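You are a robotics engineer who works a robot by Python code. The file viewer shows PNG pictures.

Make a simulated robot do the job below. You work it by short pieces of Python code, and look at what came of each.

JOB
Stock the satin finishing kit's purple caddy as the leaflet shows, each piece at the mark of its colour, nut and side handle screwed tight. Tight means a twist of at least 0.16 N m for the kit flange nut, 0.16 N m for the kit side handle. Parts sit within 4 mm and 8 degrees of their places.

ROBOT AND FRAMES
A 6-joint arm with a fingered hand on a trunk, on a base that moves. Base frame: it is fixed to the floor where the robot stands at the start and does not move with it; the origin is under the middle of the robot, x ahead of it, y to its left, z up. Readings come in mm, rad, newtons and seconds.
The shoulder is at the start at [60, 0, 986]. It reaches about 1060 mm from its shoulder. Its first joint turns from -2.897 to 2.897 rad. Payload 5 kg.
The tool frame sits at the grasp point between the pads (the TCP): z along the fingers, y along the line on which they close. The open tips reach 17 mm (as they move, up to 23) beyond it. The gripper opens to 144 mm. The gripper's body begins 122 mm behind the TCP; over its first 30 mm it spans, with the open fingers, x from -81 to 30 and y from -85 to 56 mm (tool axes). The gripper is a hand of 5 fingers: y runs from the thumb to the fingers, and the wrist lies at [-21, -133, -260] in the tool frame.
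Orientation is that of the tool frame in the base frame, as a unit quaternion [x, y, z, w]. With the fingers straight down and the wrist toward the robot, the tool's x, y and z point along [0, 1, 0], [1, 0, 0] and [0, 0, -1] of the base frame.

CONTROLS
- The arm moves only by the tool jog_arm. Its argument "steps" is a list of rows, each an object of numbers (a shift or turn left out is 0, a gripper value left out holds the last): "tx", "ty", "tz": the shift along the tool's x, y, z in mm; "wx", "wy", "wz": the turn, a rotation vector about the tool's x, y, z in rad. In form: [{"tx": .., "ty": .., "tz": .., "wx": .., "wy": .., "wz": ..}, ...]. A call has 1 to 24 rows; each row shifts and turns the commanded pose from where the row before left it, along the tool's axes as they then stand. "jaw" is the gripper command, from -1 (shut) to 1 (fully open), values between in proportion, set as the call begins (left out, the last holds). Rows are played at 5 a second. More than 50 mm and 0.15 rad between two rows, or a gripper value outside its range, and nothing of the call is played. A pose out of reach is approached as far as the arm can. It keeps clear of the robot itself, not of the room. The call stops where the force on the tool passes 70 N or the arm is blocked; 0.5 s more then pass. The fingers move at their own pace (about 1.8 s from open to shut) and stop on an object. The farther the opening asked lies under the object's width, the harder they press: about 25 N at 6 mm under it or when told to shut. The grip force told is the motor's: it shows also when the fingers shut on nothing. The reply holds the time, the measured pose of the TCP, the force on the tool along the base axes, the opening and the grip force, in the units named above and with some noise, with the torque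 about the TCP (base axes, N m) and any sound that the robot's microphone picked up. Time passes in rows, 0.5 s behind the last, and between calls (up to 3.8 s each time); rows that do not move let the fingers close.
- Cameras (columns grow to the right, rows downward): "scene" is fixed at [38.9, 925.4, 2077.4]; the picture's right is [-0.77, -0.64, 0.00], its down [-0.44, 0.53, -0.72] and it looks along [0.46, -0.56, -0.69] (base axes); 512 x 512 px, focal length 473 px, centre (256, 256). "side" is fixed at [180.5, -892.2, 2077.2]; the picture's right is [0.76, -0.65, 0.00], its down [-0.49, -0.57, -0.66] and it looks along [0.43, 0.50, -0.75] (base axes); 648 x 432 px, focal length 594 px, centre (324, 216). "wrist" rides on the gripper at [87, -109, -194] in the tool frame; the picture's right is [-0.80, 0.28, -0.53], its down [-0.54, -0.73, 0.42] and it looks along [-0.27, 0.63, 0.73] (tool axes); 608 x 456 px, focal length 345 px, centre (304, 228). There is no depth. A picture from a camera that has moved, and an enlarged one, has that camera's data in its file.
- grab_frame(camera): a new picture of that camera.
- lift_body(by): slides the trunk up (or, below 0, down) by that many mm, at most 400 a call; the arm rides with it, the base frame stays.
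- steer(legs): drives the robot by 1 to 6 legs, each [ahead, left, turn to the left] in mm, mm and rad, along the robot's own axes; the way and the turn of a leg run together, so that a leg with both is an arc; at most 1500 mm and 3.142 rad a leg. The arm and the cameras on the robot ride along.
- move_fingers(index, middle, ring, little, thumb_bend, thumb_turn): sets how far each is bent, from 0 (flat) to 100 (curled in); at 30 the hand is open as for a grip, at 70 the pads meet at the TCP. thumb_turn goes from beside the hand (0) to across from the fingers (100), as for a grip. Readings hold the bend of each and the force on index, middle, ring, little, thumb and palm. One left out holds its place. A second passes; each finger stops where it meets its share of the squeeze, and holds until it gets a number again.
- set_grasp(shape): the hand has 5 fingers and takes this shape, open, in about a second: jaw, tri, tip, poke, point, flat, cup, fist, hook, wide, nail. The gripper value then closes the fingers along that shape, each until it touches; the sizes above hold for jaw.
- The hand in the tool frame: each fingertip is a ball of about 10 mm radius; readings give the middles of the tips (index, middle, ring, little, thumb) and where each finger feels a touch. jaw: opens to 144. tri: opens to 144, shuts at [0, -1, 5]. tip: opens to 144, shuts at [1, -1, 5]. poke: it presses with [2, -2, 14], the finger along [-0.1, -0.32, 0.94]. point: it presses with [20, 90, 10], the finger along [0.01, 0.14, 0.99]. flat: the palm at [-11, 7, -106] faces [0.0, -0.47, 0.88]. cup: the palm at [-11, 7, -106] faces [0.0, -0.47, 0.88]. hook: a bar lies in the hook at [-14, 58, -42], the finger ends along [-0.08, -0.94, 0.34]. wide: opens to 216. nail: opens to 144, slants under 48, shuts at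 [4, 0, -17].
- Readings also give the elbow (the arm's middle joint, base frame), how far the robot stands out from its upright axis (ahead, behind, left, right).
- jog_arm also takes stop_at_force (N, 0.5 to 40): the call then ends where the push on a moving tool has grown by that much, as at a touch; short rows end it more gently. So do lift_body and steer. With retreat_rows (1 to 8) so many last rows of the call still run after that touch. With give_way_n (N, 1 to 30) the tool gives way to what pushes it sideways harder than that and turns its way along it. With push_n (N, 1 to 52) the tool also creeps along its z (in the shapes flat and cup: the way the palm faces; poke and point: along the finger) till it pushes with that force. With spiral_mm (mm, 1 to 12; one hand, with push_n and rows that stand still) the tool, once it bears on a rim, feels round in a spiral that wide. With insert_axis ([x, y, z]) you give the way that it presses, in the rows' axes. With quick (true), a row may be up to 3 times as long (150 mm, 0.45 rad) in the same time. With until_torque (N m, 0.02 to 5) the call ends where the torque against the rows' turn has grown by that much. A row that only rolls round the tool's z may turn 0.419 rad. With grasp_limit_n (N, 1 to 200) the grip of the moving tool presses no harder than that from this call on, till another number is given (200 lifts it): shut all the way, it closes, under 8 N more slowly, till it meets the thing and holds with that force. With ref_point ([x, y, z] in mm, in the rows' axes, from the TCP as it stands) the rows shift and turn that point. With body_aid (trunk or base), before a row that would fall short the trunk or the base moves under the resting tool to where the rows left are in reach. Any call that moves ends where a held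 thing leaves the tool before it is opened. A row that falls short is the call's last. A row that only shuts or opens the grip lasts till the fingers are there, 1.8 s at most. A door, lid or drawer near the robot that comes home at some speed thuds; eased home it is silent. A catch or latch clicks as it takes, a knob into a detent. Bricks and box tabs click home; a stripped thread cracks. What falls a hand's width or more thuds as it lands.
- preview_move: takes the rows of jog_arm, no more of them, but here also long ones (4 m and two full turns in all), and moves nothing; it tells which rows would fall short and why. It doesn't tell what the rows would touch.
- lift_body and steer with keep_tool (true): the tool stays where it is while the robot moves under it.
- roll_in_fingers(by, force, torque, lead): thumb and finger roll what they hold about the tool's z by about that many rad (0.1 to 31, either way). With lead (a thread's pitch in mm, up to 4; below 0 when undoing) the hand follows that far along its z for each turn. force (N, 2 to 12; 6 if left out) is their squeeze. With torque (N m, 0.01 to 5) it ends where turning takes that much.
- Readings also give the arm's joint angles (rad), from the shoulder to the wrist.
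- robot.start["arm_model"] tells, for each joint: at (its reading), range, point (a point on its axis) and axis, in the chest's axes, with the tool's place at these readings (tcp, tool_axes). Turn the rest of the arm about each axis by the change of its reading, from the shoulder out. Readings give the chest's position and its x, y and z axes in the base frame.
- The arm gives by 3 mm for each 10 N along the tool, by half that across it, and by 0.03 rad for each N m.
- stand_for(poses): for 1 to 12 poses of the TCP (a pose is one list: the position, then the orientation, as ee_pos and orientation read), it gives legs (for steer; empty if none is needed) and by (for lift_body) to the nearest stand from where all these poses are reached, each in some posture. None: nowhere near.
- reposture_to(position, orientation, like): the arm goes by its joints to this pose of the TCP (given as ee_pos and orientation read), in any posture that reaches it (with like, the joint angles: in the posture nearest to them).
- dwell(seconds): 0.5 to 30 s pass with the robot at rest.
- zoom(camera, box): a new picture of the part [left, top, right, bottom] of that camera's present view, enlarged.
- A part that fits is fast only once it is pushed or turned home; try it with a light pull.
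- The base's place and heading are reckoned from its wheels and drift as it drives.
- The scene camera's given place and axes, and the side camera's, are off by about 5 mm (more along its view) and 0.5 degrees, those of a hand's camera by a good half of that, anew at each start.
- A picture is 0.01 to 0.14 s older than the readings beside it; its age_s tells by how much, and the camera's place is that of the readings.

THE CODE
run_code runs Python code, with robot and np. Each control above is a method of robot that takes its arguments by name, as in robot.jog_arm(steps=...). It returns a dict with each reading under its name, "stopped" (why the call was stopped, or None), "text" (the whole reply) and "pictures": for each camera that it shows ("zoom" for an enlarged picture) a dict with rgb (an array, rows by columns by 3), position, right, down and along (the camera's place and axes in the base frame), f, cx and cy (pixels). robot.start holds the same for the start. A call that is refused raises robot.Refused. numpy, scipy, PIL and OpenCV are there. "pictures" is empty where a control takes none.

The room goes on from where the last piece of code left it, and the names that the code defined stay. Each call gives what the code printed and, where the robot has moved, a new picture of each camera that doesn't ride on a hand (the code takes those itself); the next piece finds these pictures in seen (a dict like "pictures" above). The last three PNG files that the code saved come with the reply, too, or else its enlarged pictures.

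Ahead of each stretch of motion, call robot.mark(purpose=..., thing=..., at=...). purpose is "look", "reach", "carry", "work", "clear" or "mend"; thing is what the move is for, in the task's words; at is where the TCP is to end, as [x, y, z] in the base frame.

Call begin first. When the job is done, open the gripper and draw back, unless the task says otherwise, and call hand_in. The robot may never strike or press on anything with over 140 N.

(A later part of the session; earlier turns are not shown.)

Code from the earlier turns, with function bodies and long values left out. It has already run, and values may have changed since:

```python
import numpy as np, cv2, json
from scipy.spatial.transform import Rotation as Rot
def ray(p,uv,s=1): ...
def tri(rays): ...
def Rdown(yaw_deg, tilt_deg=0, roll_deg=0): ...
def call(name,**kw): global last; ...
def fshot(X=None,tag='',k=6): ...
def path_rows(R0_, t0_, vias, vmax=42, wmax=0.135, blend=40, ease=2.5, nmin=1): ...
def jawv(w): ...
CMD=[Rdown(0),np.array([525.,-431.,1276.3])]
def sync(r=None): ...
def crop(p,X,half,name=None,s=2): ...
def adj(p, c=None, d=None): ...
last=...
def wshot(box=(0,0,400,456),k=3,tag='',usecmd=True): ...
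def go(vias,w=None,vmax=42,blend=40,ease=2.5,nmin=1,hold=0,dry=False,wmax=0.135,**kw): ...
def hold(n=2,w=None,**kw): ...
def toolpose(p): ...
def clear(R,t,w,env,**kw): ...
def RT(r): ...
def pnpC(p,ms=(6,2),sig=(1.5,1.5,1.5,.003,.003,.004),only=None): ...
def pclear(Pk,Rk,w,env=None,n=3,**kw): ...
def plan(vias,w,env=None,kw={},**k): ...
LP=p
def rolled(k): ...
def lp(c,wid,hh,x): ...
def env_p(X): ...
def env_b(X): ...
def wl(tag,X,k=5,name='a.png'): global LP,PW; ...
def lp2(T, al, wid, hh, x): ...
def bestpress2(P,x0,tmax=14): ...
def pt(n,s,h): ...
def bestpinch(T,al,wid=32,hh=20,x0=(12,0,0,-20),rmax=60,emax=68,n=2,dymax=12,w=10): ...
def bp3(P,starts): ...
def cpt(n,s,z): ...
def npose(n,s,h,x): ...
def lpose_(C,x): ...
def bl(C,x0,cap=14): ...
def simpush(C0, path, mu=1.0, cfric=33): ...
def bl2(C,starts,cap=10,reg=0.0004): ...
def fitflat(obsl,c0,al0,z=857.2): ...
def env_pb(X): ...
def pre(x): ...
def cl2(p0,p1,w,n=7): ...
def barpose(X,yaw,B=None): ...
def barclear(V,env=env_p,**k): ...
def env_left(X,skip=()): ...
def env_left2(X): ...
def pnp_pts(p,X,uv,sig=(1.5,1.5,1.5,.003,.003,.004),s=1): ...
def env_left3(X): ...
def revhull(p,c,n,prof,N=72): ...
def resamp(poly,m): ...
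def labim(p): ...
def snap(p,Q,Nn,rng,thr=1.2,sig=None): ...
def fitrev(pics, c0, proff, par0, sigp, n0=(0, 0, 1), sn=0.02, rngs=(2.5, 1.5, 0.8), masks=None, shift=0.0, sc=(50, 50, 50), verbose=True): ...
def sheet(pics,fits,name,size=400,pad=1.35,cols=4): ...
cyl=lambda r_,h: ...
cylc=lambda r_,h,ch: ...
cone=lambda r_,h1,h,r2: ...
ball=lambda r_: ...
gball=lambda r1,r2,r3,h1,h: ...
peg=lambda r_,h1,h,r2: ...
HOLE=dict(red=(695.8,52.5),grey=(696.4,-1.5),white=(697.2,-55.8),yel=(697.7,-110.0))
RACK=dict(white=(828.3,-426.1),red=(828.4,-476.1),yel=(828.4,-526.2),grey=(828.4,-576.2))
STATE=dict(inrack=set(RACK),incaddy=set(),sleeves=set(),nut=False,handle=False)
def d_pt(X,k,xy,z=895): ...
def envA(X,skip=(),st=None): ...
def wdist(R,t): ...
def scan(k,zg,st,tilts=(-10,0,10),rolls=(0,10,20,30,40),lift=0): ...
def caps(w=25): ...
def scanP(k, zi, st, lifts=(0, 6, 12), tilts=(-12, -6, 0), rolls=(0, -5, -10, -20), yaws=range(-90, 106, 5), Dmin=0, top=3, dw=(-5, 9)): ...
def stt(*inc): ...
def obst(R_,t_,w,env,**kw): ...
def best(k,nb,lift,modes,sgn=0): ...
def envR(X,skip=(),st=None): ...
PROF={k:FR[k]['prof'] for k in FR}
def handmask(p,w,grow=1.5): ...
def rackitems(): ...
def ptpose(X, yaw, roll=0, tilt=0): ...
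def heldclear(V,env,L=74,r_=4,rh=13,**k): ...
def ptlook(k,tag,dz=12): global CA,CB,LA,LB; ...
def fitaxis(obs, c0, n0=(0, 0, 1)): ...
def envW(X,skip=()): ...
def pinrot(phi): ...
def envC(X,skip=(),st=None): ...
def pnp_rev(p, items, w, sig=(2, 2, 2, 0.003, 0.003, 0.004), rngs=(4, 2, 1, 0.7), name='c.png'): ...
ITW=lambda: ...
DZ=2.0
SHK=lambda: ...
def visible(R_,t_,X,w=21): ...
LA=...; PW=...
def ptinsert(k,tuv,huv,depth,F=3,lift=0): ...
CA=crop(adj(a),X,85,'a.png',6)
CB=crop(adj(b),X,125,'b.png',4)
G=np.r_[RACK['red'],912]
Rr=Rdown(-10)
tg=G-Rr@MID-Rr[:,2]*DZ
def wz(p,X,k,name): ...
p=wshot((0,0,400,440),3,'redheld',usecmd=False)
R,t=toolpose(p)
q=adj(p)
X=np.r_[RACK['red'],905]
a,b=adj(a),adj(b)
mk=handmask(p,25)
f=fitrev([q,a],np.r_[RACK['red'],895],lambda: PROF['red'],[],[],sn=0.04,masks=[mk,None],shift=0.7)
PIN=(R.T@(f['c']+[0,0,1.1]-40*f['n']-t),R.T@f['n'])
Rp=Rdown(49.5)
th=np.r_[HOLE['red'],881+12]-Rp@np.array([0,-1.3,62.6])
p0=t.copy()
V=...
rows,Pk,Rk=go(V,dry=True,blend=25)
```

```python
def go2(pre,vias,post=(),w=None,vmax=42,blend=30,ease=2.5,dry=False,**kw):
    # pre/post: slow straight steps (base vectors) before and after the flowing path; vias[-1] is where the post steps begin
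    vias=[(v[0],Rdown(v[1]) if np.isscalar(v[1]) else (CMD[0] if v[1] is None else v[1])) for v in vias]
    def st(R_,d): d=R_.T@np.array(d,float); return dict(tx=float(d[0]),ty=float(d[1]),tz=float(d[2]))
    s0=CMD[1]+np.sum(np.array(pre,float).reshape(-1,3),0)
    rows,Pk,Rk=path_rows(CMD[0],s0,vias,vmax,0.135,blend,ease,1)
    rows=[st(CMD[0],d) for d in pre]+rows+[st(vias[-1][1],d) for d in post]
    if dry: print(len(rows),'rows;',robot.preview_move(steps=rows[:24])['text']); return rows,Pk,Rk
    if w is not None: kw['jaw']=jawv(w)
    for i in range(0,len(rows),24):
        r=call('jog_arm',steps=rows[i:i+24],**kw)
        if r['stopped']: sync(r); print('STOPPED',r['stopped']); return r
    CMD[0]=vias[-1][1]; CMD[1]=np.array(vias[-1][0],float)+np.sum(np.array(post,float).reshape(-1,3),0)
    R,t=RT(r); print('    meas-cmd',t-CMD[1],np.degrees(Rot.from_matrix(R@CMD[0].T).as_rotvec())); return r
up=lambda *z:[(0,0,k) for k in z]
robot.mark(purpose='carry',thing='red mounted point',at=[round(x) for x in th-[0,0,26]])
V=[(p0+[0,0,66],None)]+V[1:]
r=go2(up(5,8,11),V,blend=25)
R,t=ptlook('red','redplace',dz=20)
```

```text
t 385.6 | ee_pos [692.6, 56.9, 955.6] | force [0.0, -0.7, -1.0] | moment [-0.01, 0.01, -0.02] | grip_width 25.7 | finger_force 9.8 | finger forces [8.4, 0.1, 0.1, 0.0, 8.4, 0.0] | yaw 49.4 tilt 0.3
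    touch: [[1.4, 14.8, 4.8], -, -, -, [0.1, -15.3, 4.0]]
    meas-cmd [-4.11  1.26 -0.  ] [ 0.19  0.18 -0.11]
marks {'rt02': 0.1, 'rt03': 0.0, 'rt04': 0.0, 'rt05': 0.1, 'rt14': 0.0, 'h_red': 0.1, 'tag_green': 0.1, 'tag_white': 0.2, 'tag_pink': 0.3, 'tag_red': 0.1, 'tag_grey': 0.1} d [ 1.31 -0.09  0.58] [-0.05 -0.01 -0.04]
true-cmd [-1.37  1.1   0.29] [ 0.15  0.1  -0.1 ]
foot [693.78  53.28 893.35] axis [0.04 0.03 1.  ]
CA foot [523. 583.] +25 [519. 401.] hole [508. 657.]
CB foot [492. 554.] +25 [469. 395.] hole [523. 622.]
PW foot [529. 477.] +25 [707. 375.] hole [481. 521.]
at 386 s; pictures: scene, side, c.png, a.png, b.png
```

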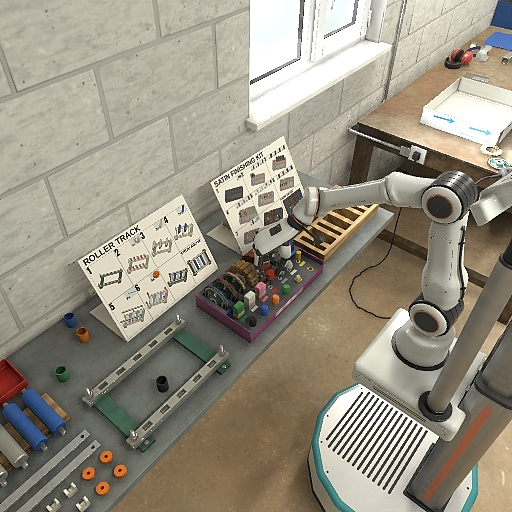

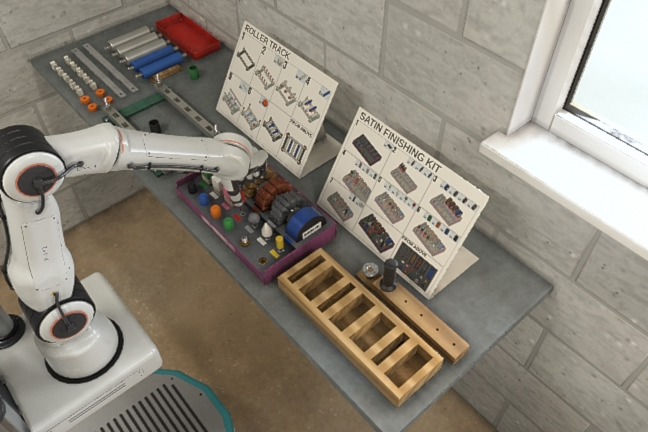

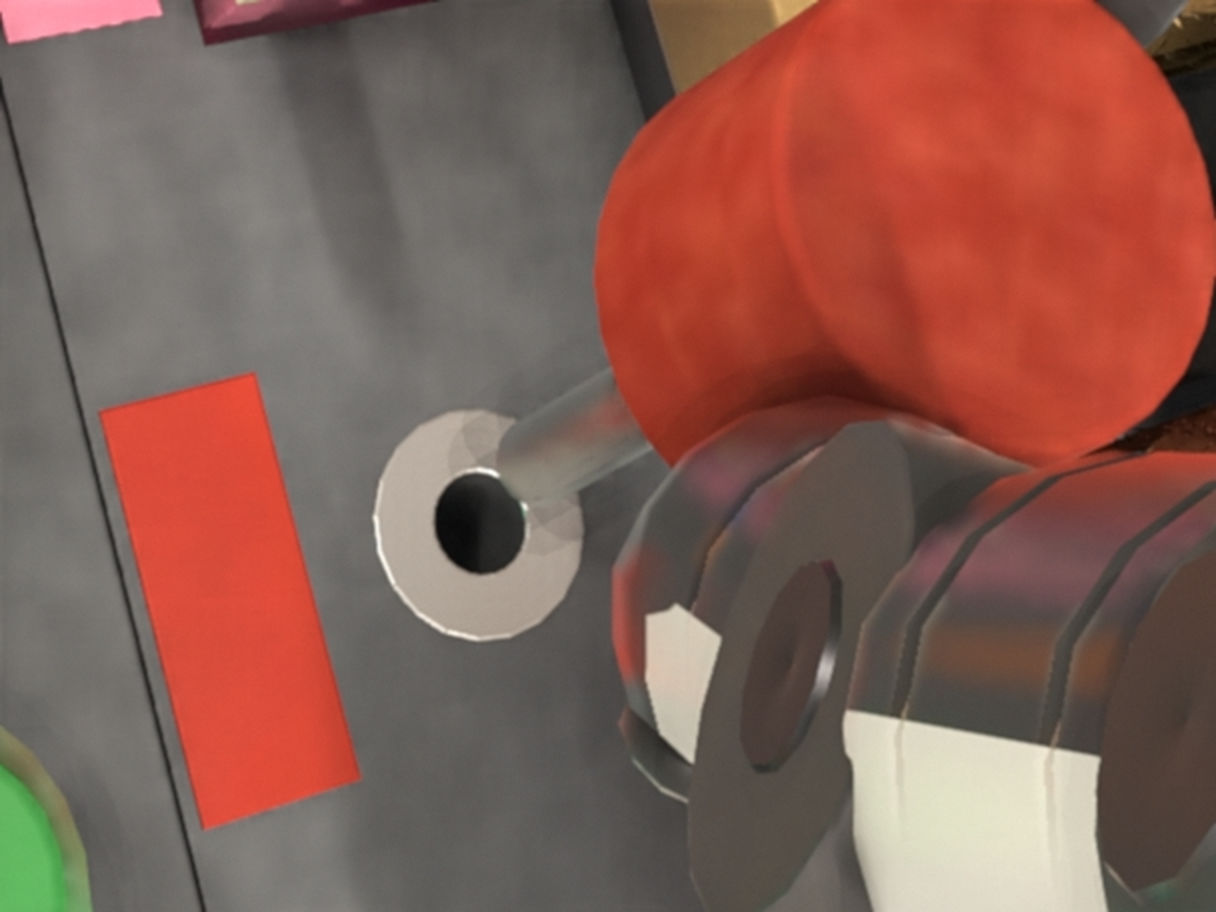

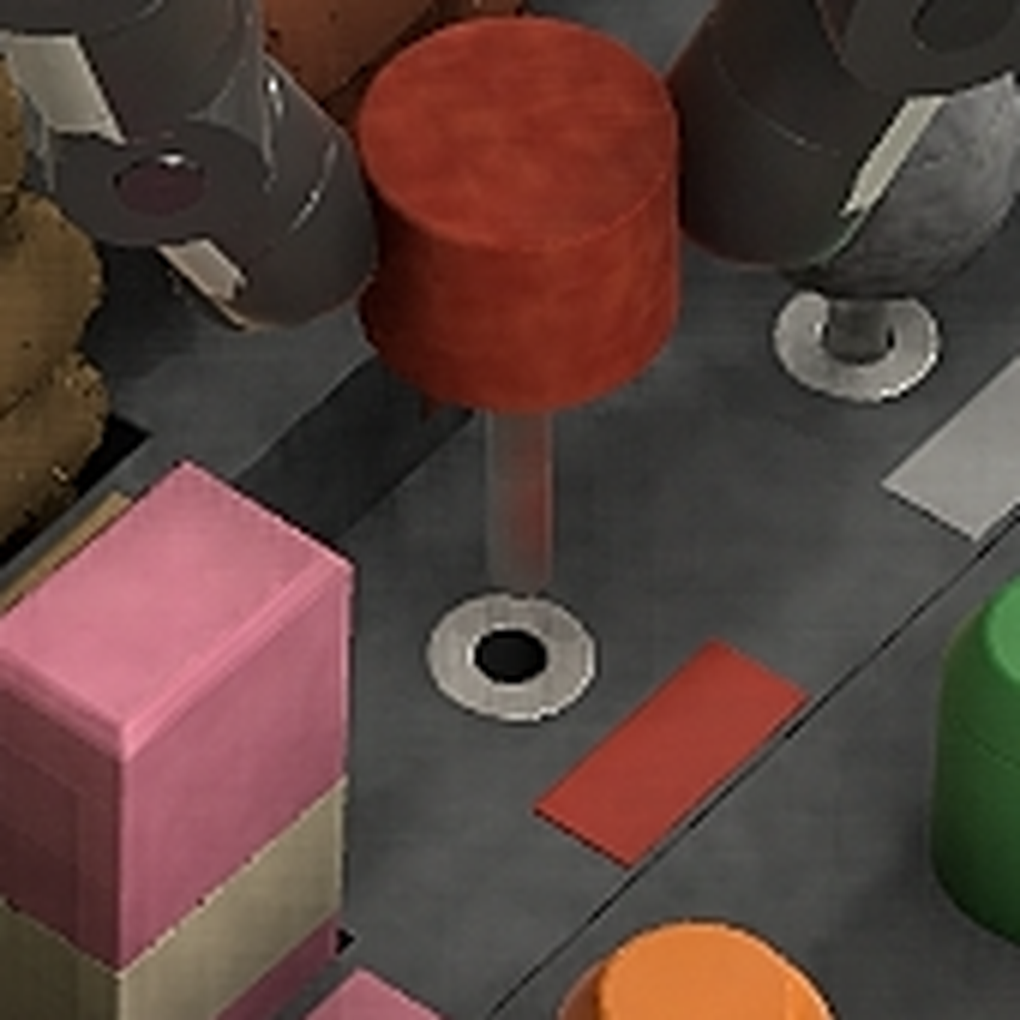

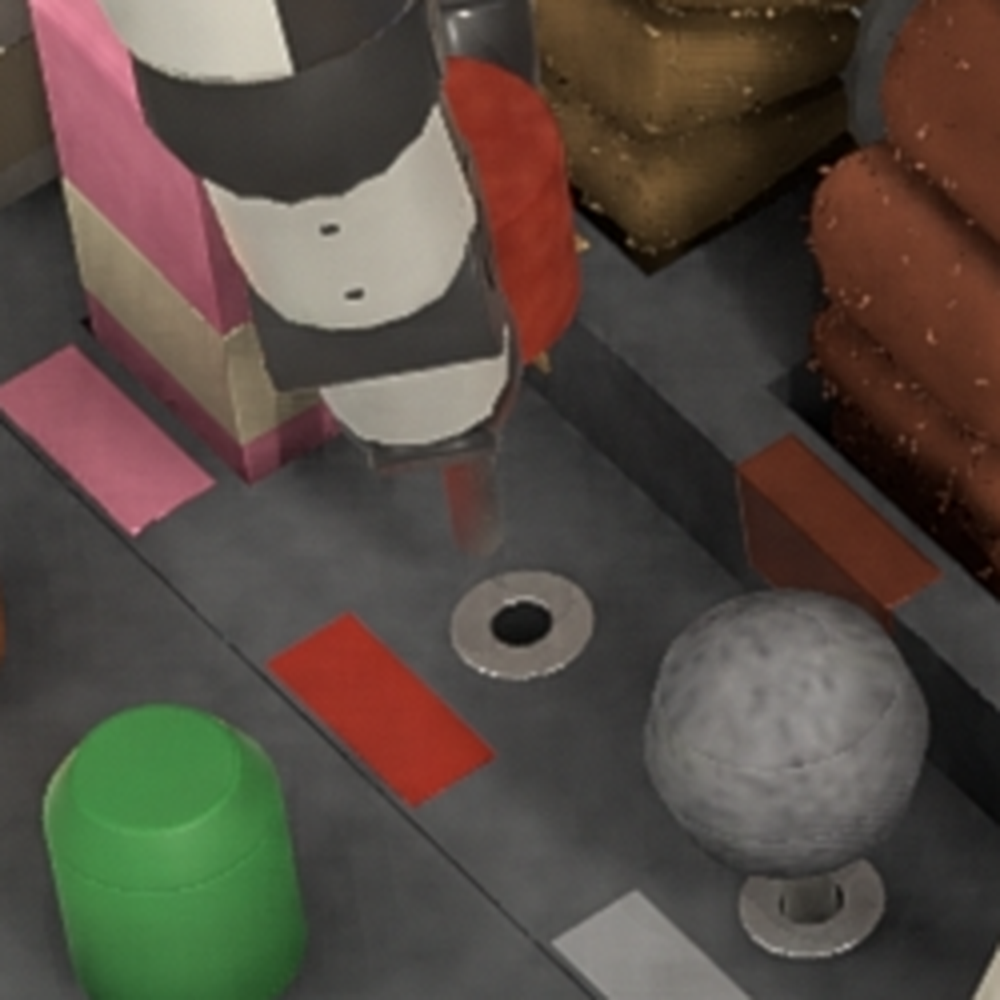

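```python
tip,e=tri([ray(PW,(530,464),2),ray(CA,(519,576),6),ray(CB,(479,541),4)]); print(tip,np.round(e,2))
ho,e=tri([ray(PW,(481,522),2),ray(CA,(511,656),6),ray(CB,(521,624),4)]); print(ho,np.round(e,2)); print(tip-ho)
q=adj(LP); labim(q); mk=handmask(LP,25)
f=fitrev([q,LA],tip+[1.2,1.0,39],lambda: PROF['red'],[],[],n0=R@PIN[1],sn=0.04,masks=[mk,None],shift=0.7); sheet([q,LA],[f],'a.png')
n=f['c']-tip; print(np.linalg.norm(n),n/np.linalg.norm(n))
PIN=(R.T@(tip-t),R.T@(f['n']+n/np.linalg.norm(n))/2); print(PIN)
for dep in(0,10,13,15,18):
    tt=t+ho-tip-[0,0,dep]+R[:,2]*DZ
    print(dep,clear(R,tt,25.7,envC),clear(R,tt,33,envC))
```

```text
[693.28  54.13 895.14] [0.2  0.39 0.34]
[695.58  52.33 881.07] [0.17 0.06 0.2 ]
[-2.3   1.8  14.06]
c [694.59  54.92 933.22] n [0.03 0.02 1.  ] par [] shifts [-0.1 -0.  -0.1 -0. ] pts [43, 57] med 0.07230753098411967
38.11173948655112 [0.03 0.02 1.  ]
(array([ 1.03, -1.69, 60.75]), array([-0.01,  0.04, -1.  ]))
0 (np.float64(8.180147574964494), 'ta', 0) (np.float64(6.005759505799418), 'ta', 0)
10 (np.float64(3.871429587165835), 'ta', 0) (np.float64(1.7630163663052656), 'ta', 0)
13 (np.float64(2.565203704649278), 'ta', 0) (np.float64(0.4155222048163125), 'ta', 0)
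15 (np.float64(1.7537803825805725), 'ta', 0) (np.float64(-0.42237707851116113), 'ta', 0)
18 (np.float64(0.6300439232449833), 'ta', 0) (np.float64(-1.5839006141675753), 'ta', 0)
at 386 s; pictures: a.png
```

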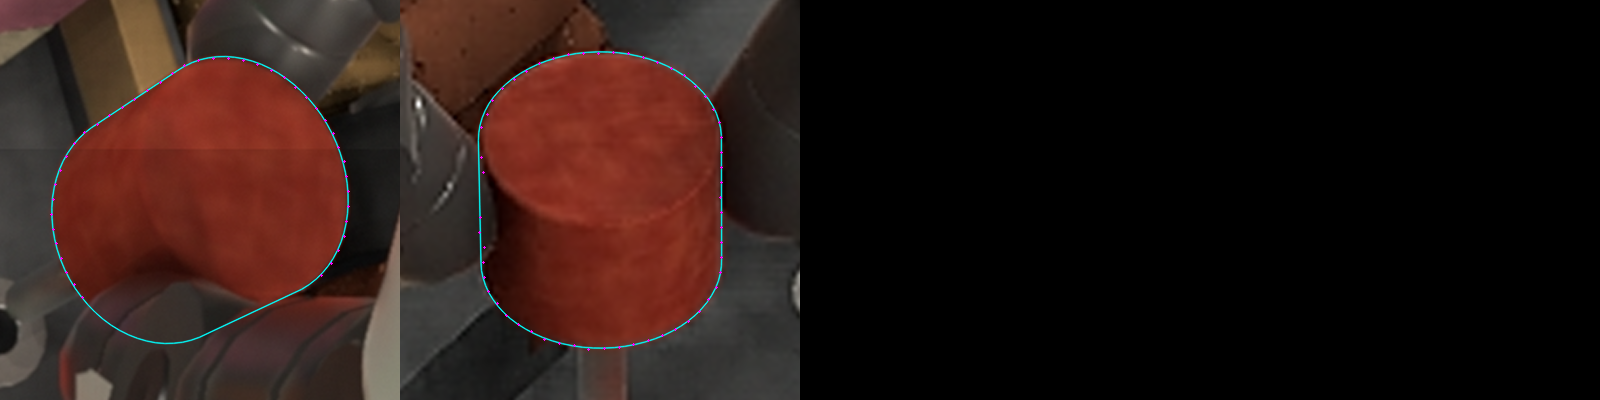

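```python
PIN=(PIN[0],PIN[1]/np.linalg.norm(PIN[1]))
for yaw in(47,49,51):
  for ex in(0,-1.5):
    out=[]
    for dep in(10,13,16):
        tt,Rt=ptpose(ho-[0,0,dep],yaw); Rt=Rt@Rot.from_euler('x',ex,degrees=True).as_matrix(); tt=ho-[0,0,dep]-Rt@PIN[0]+Rt[:,2]*DZ
        c1=clear(Rt,tt,25.7,envC); c2=clear(Rt,tt,33,envC); out.append('%d: %.1f %s / %.1f %s'%(dep,c1[0],c1[1],c2[0],c2[1]))
    print(yaw,ex,out,(Rt@PIN[1]).round(3))
```

```text
47 0 ['10: 5.5 ta / 3.4 ta', '13: 4.2 ta / 2.0 ta', '16: 2.9 ta / 0.7 ta'] [-0.  0.  1.]
47 -1.5 ['10: 6.8 bar_pink / 4.9 ta', '13: 5.7 ta / 3.5 ta', '16: 4.4 ta / 2.2 ta'] [-0.02 -0.02  1.  ]
49 0 ['10: 5.3 bar_pink / 4.2 ta', '13: 4.5 bar_pink / 2.9 ta', '16: 3.8 ta / 1.6 ta'] [0. 0. 1.]
49 -1.5 ['10: 5.8 bar_pink / 5.6 ta', '13: 4.8 bar_pink / 4.4 ta', '16: 4.4 bar_pink / 3.1 ta'] [-0.02 -0.02  1.  ]
51 0 ['10: 4.2 bar_pink / 4.4 bar_pink', '13: 3.3 bar_pink / 3.5 bar_pink', '16: 3.0 bar_pink / 2.6 ta'] [0. 0. 1.]
51 -1.5 ['10: 4.8 bar_pink / 4.6 bar_pink', '13: 3.8 bar_pink / 3.5 bar_pink', '16: 3.3 bar_pink / 3.0 bar_pink'] [-0.02 -0.02  1.  ]
at 386 s; pictures: none, as the robot has not moved
```

```python
tt,Rt=ptpose(ho+[0,0,3.5],48.7); Rt=Rt@Rot.from_euler('x',-1,degrees=True).as_matrix(); tt=ho+[0,0,3.5]-Rt@PIN[0]
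CMD[0],CMD[1]=R,t
r=go([(tt,Rt)],vmax=6,ease=1)
R,t=ptlook('red','redplace2',dz=14); print('pred',t+R@PIN[0]-ho)
```

```text
t 386.4 | ee_pos [695.0, 51.9, 942.7] | force [0.0, -0.4, -0.5] | moment [-0.03, 0.01, -0.01] | grip_width 25.7 | finger_force 9.7 | finger forces [8.4, 0.1, 0.0, 0.0, 8.4, 0.0] | yaw 49.0 tilt 3.2
    touch: [[0.7, 14.2, 4.8], -, -, -, [0.3, -15.8, 4.0]]
    meas-cmd [ 0.06 -0.91 -2.63] [-0.16 -0.13  0.28]
marks {'rt02': 0.1, 'rt03': 0.0, 'rt04': 0.0, 'rt05': 0.1, 'rt13': 0.1, 'rt14': 0.0, 'rt15': 0.0, 'tag_green': 0.2, 'tag_white': 0.1, 'tag_pink': 0.1, 'tag_red': 0.1, 'tag_grey': 0.1} d [ 0.53 -0.13  0.55] [ 0.   -0.02 -0.1 ]
true-cmd [ 1.09 -0.91 -1.97] [-0.19 -0.23  0.32]
foot [696.91  51.22 882.6 ] axis [-0.02 -0.01  1.  ]
CA foot [509. 589.] +25 [522. 409.] hole [509. 614.]
CB foot [527. 578.] +25 [501. 432.] hole [514. 586.]
PW foot [540. 522.] +25 [719. 421.] hole [510. 513.]
pred [ 1.32 -1.11  1.53]
at 386 s; pictures: scene, side, c.png, a.png, b.png
```

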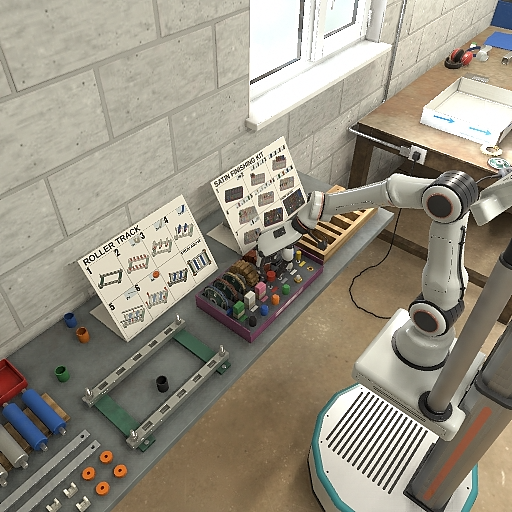

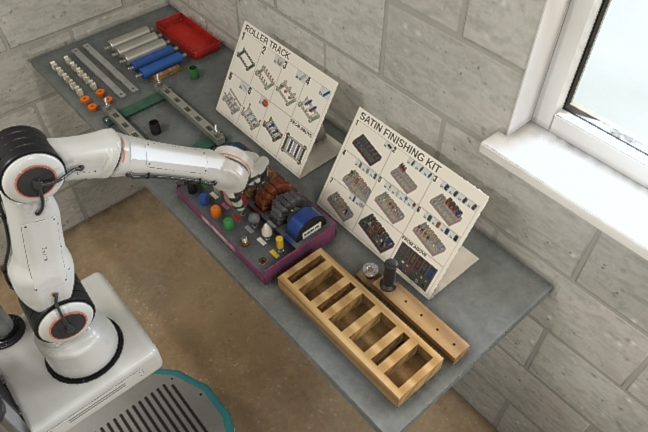

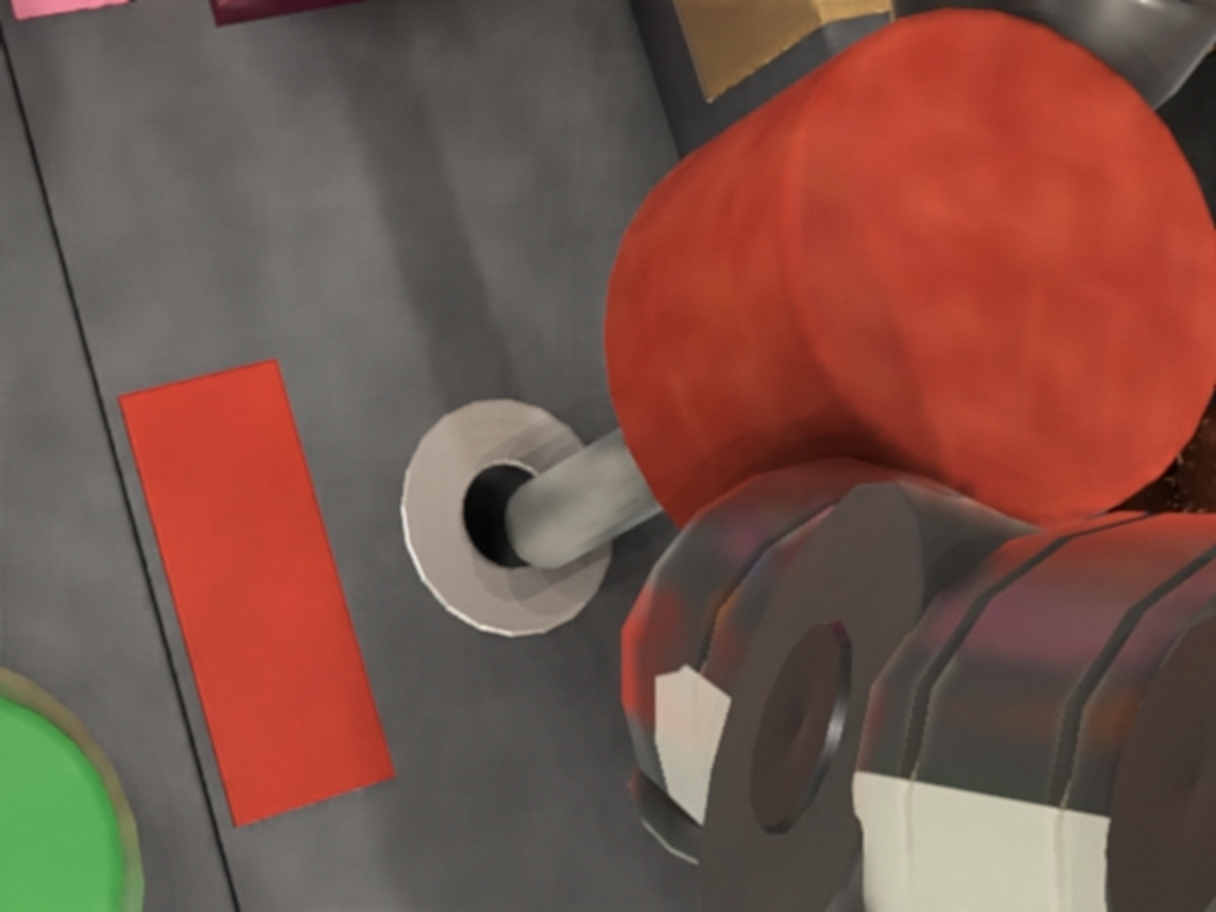

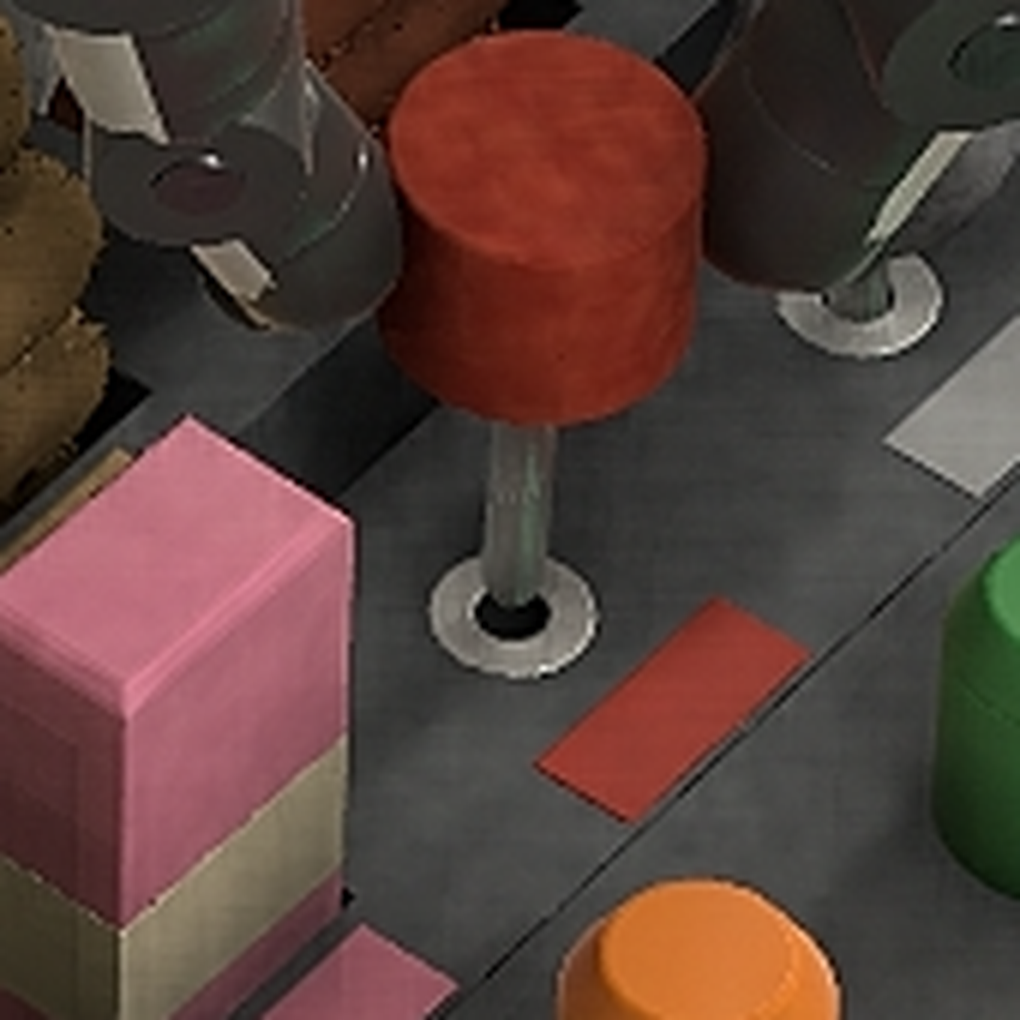

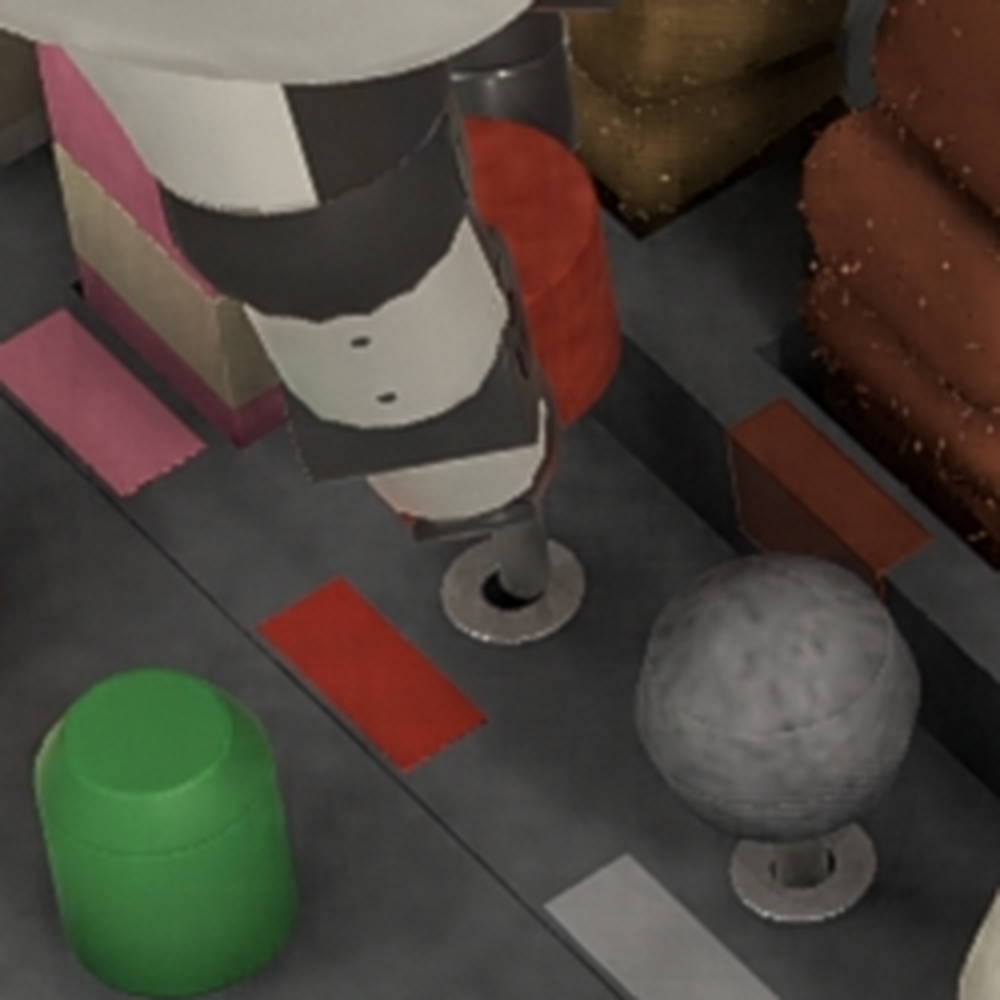

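```python
tip,e=tri([ray(PW,(543,525),2),ray(CA,(514,586),6),ray(CB,(526,579),4)]); print(tip,np.round(e,2))
ho,e=tri([ray(PW,(510,515),2),ray(CA,(513,615),6),ray(CB,(513,589),4)]); print(ho,np.round(e,2)); e=tip-ho; print(e)
assert np.abs(e[:2]).max()<2
c0=CMD[1]-e*[1,1,0]
st=lambda d:dict(zip(('tx','ty','tz'),map(float,CMD[0].T@np.array(d,float))))
rows=[st(-e*[1,1,0]+[0,0,0.3]),{'tx':0}]+[st((0,0,-k)) for k in(1.5,2,3,3.5,3.5,e[2]+1.8)]
r=call('jog_arm',steps=rows,stop_at_force=3); print(r['stopped']); sync(r)
R2,t2=wl('pt4red',np.r_[HOLE['red'],900],5,'c.png'); print('tip now',tip+(t2+R2@PIN[0])-(t+R@PIN[0]))
X=np.r_[HOLE['red'],900]; a,b=fshot(X); crop(adj(a),X,128,'a.png',4); crop(adj(b),X,170,'b.png',3)
print(clear(R2,t2+R2[:,2]*DZ,25.7,envC),clear(R2,t2+R2[:,2]*DZ,33,envC))
```

```text
[696.69  50.89 882.95] [0.18 0.02 0.16]
[695.64  52.32 880.85] [0.25 0.07 0.18]
[ 1.05 -1.44  2.09]
t 388.4 | ee_pos [693.4, 53.8, 926.5] | force [-0.3, 0.9, -0.7] | moment [-0.01, 0.03, -0.02] | grip_width 25.7 | finger_force 9.6 | finger forces [8.4, 0.0, 0.0, 0.1, 8.4, 0.0] | yaw 49.0 tilt 3.3
    touch: [[1.3, 14.8, 5.2], -, -, -, [0.8, -15.4, 3.6]]
None
marks {'rt02': 0.1, 'rt03': 0.0, 'rt04': 0.0, 'rt05': 0.1, 'rt14': 0.0, 'tag_green': 0.2, 'tag_white': 0.1, 'tag_pink': 0.1, 'tag_red': 0.1, 'tag_grey': 0.1} d [ 1.6  -0.54  0.06] [ 0.01  0.07 -0.07]
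true-cmd [ 2.28 -0.96 -0.09] [-0.04  0.07  0.03]
tip now [696.27  51.77 865.99]
(np.float64(4.296168148961087), 'ta', 0) (np.float64(2.195045705100995), 'ta', 0)
at 388 s; pictures: scene, side, c.png, a.png, b.png
```

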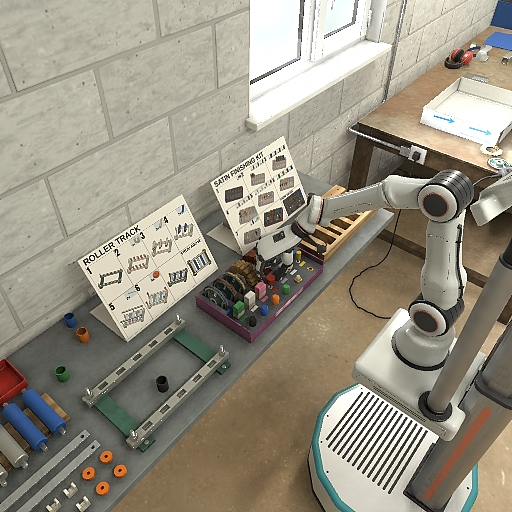

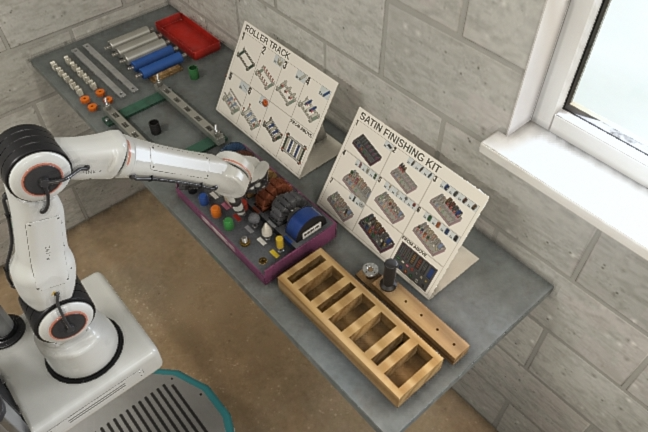

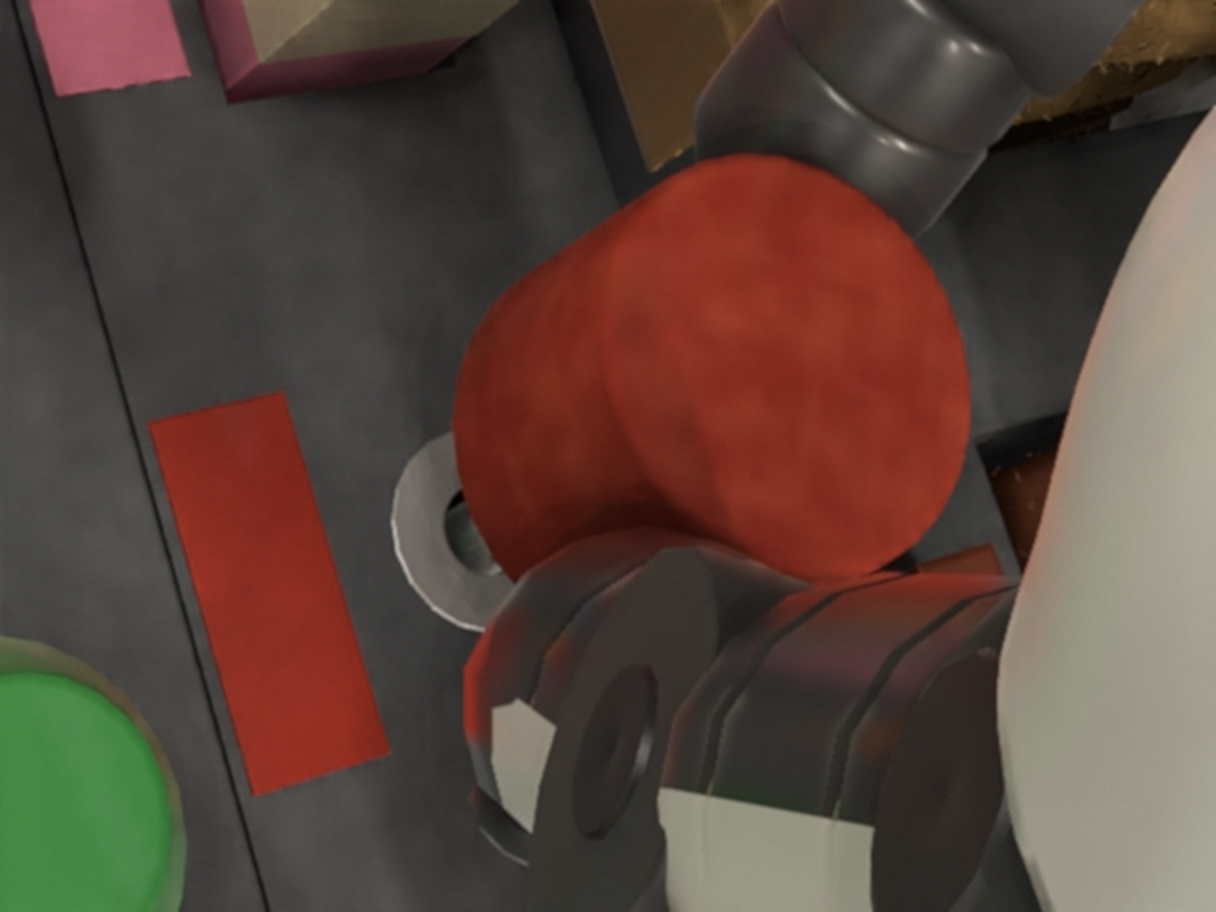

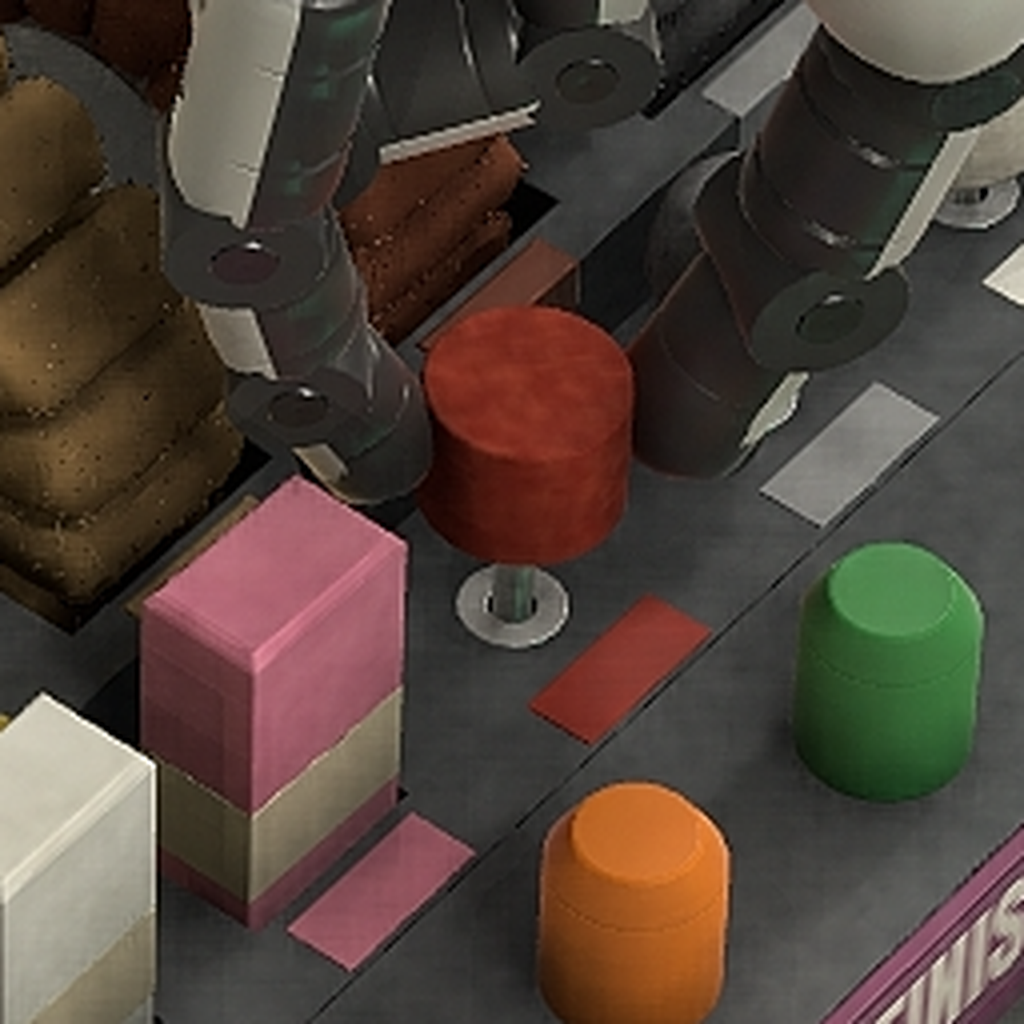

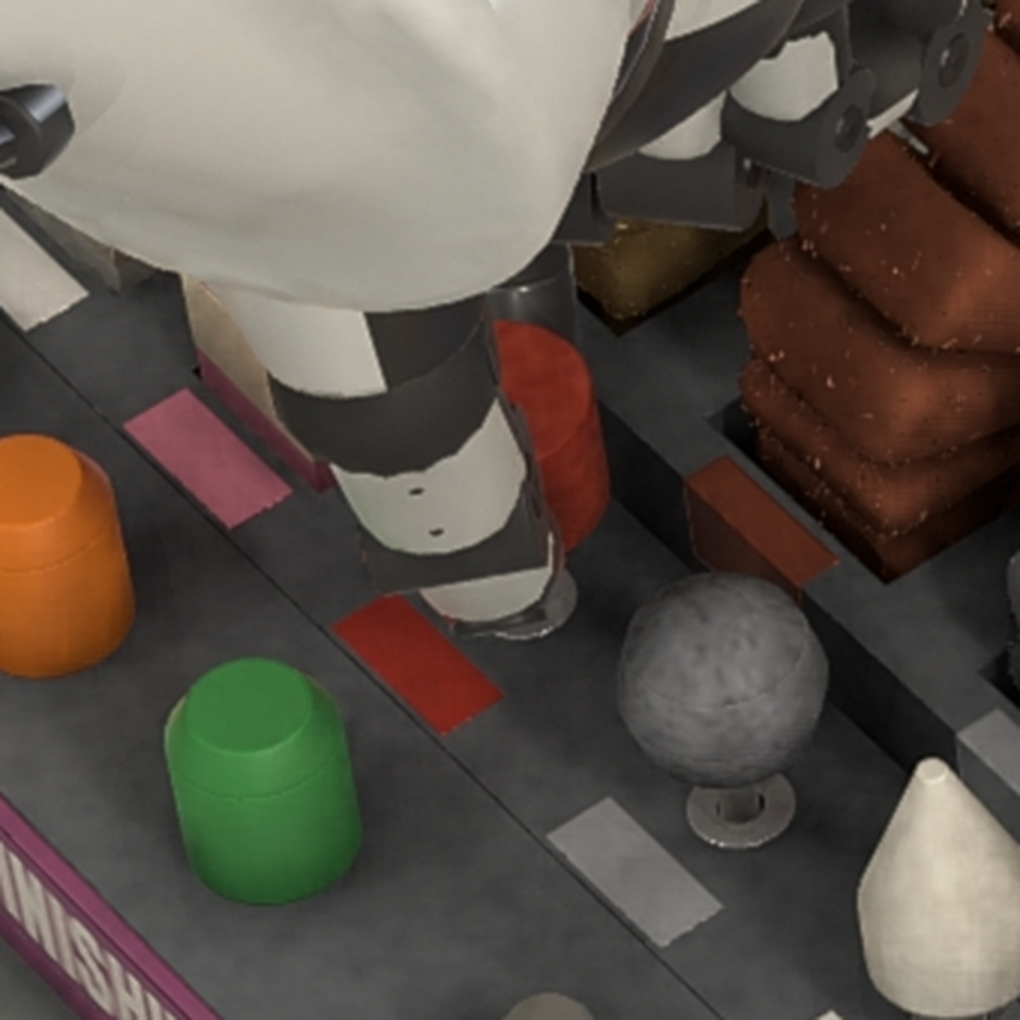

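```python
CMD[0],CMD[1]=R2,t2
robot.mark(purpose='clear',thing='red mounted point',at=[694,52,990])
r=hold(2,w=33.5)
wl('pt5red',np.r_[HOLE['red'],900],5,'c.png'); a,b=fshot(X); a,b=adj(a),adj(b); crop(a,X,128,'a.png',4)
q=adj(LP); labim(q)
f=fitrev([q,a],np.r_[HOLE['red'],895],lambda: PROF['red'],[],[],sn=0.04,masks=[handmask(LP,33),None],shift=0.7); sheet([q,a],[f],'b.png')
```

```text
t 390.1 | ee_pos [693.4, 53.9, 927.0] | force [-1.1, 1.2, 0.3] | moment [0.03, -0.01, 0.02] | grip_width 31.3 | finger_force 0.1 | finger forces [0.1, 0.1, 0.0, 0.0, 0.0, 0.1] | yaw 49.0 tilt 3.3
    mean force: [-0.16, -0.11, -0.03]
marks {'rt02': 0.1, 'rt03': 0.0, 'rt04': 0.0, 'rt05': 0.0, 'rt14': 0.0, 'tag_green': 0.1, 'tag_white': 0.1, 'tag_pink': 0.2, 'tag_red': 0.0, 'tag_grey': 0.1} d [ 1.56 -0.53 -0.09] [ 0.02  0.04 -0.07]
true-cmd [-0.    0.12  0.41] [-0.   -0.05  0.  ]
c [695.35  52.27 894.33] n [-0.01 -0.01  1.  ] par [] shifts [-0.  -0.2  0.2 -0.1] pts [46, 56] med 0.056260211257028334
at 390 s; pictures: scene, side, c.png, a.png, b.png
```

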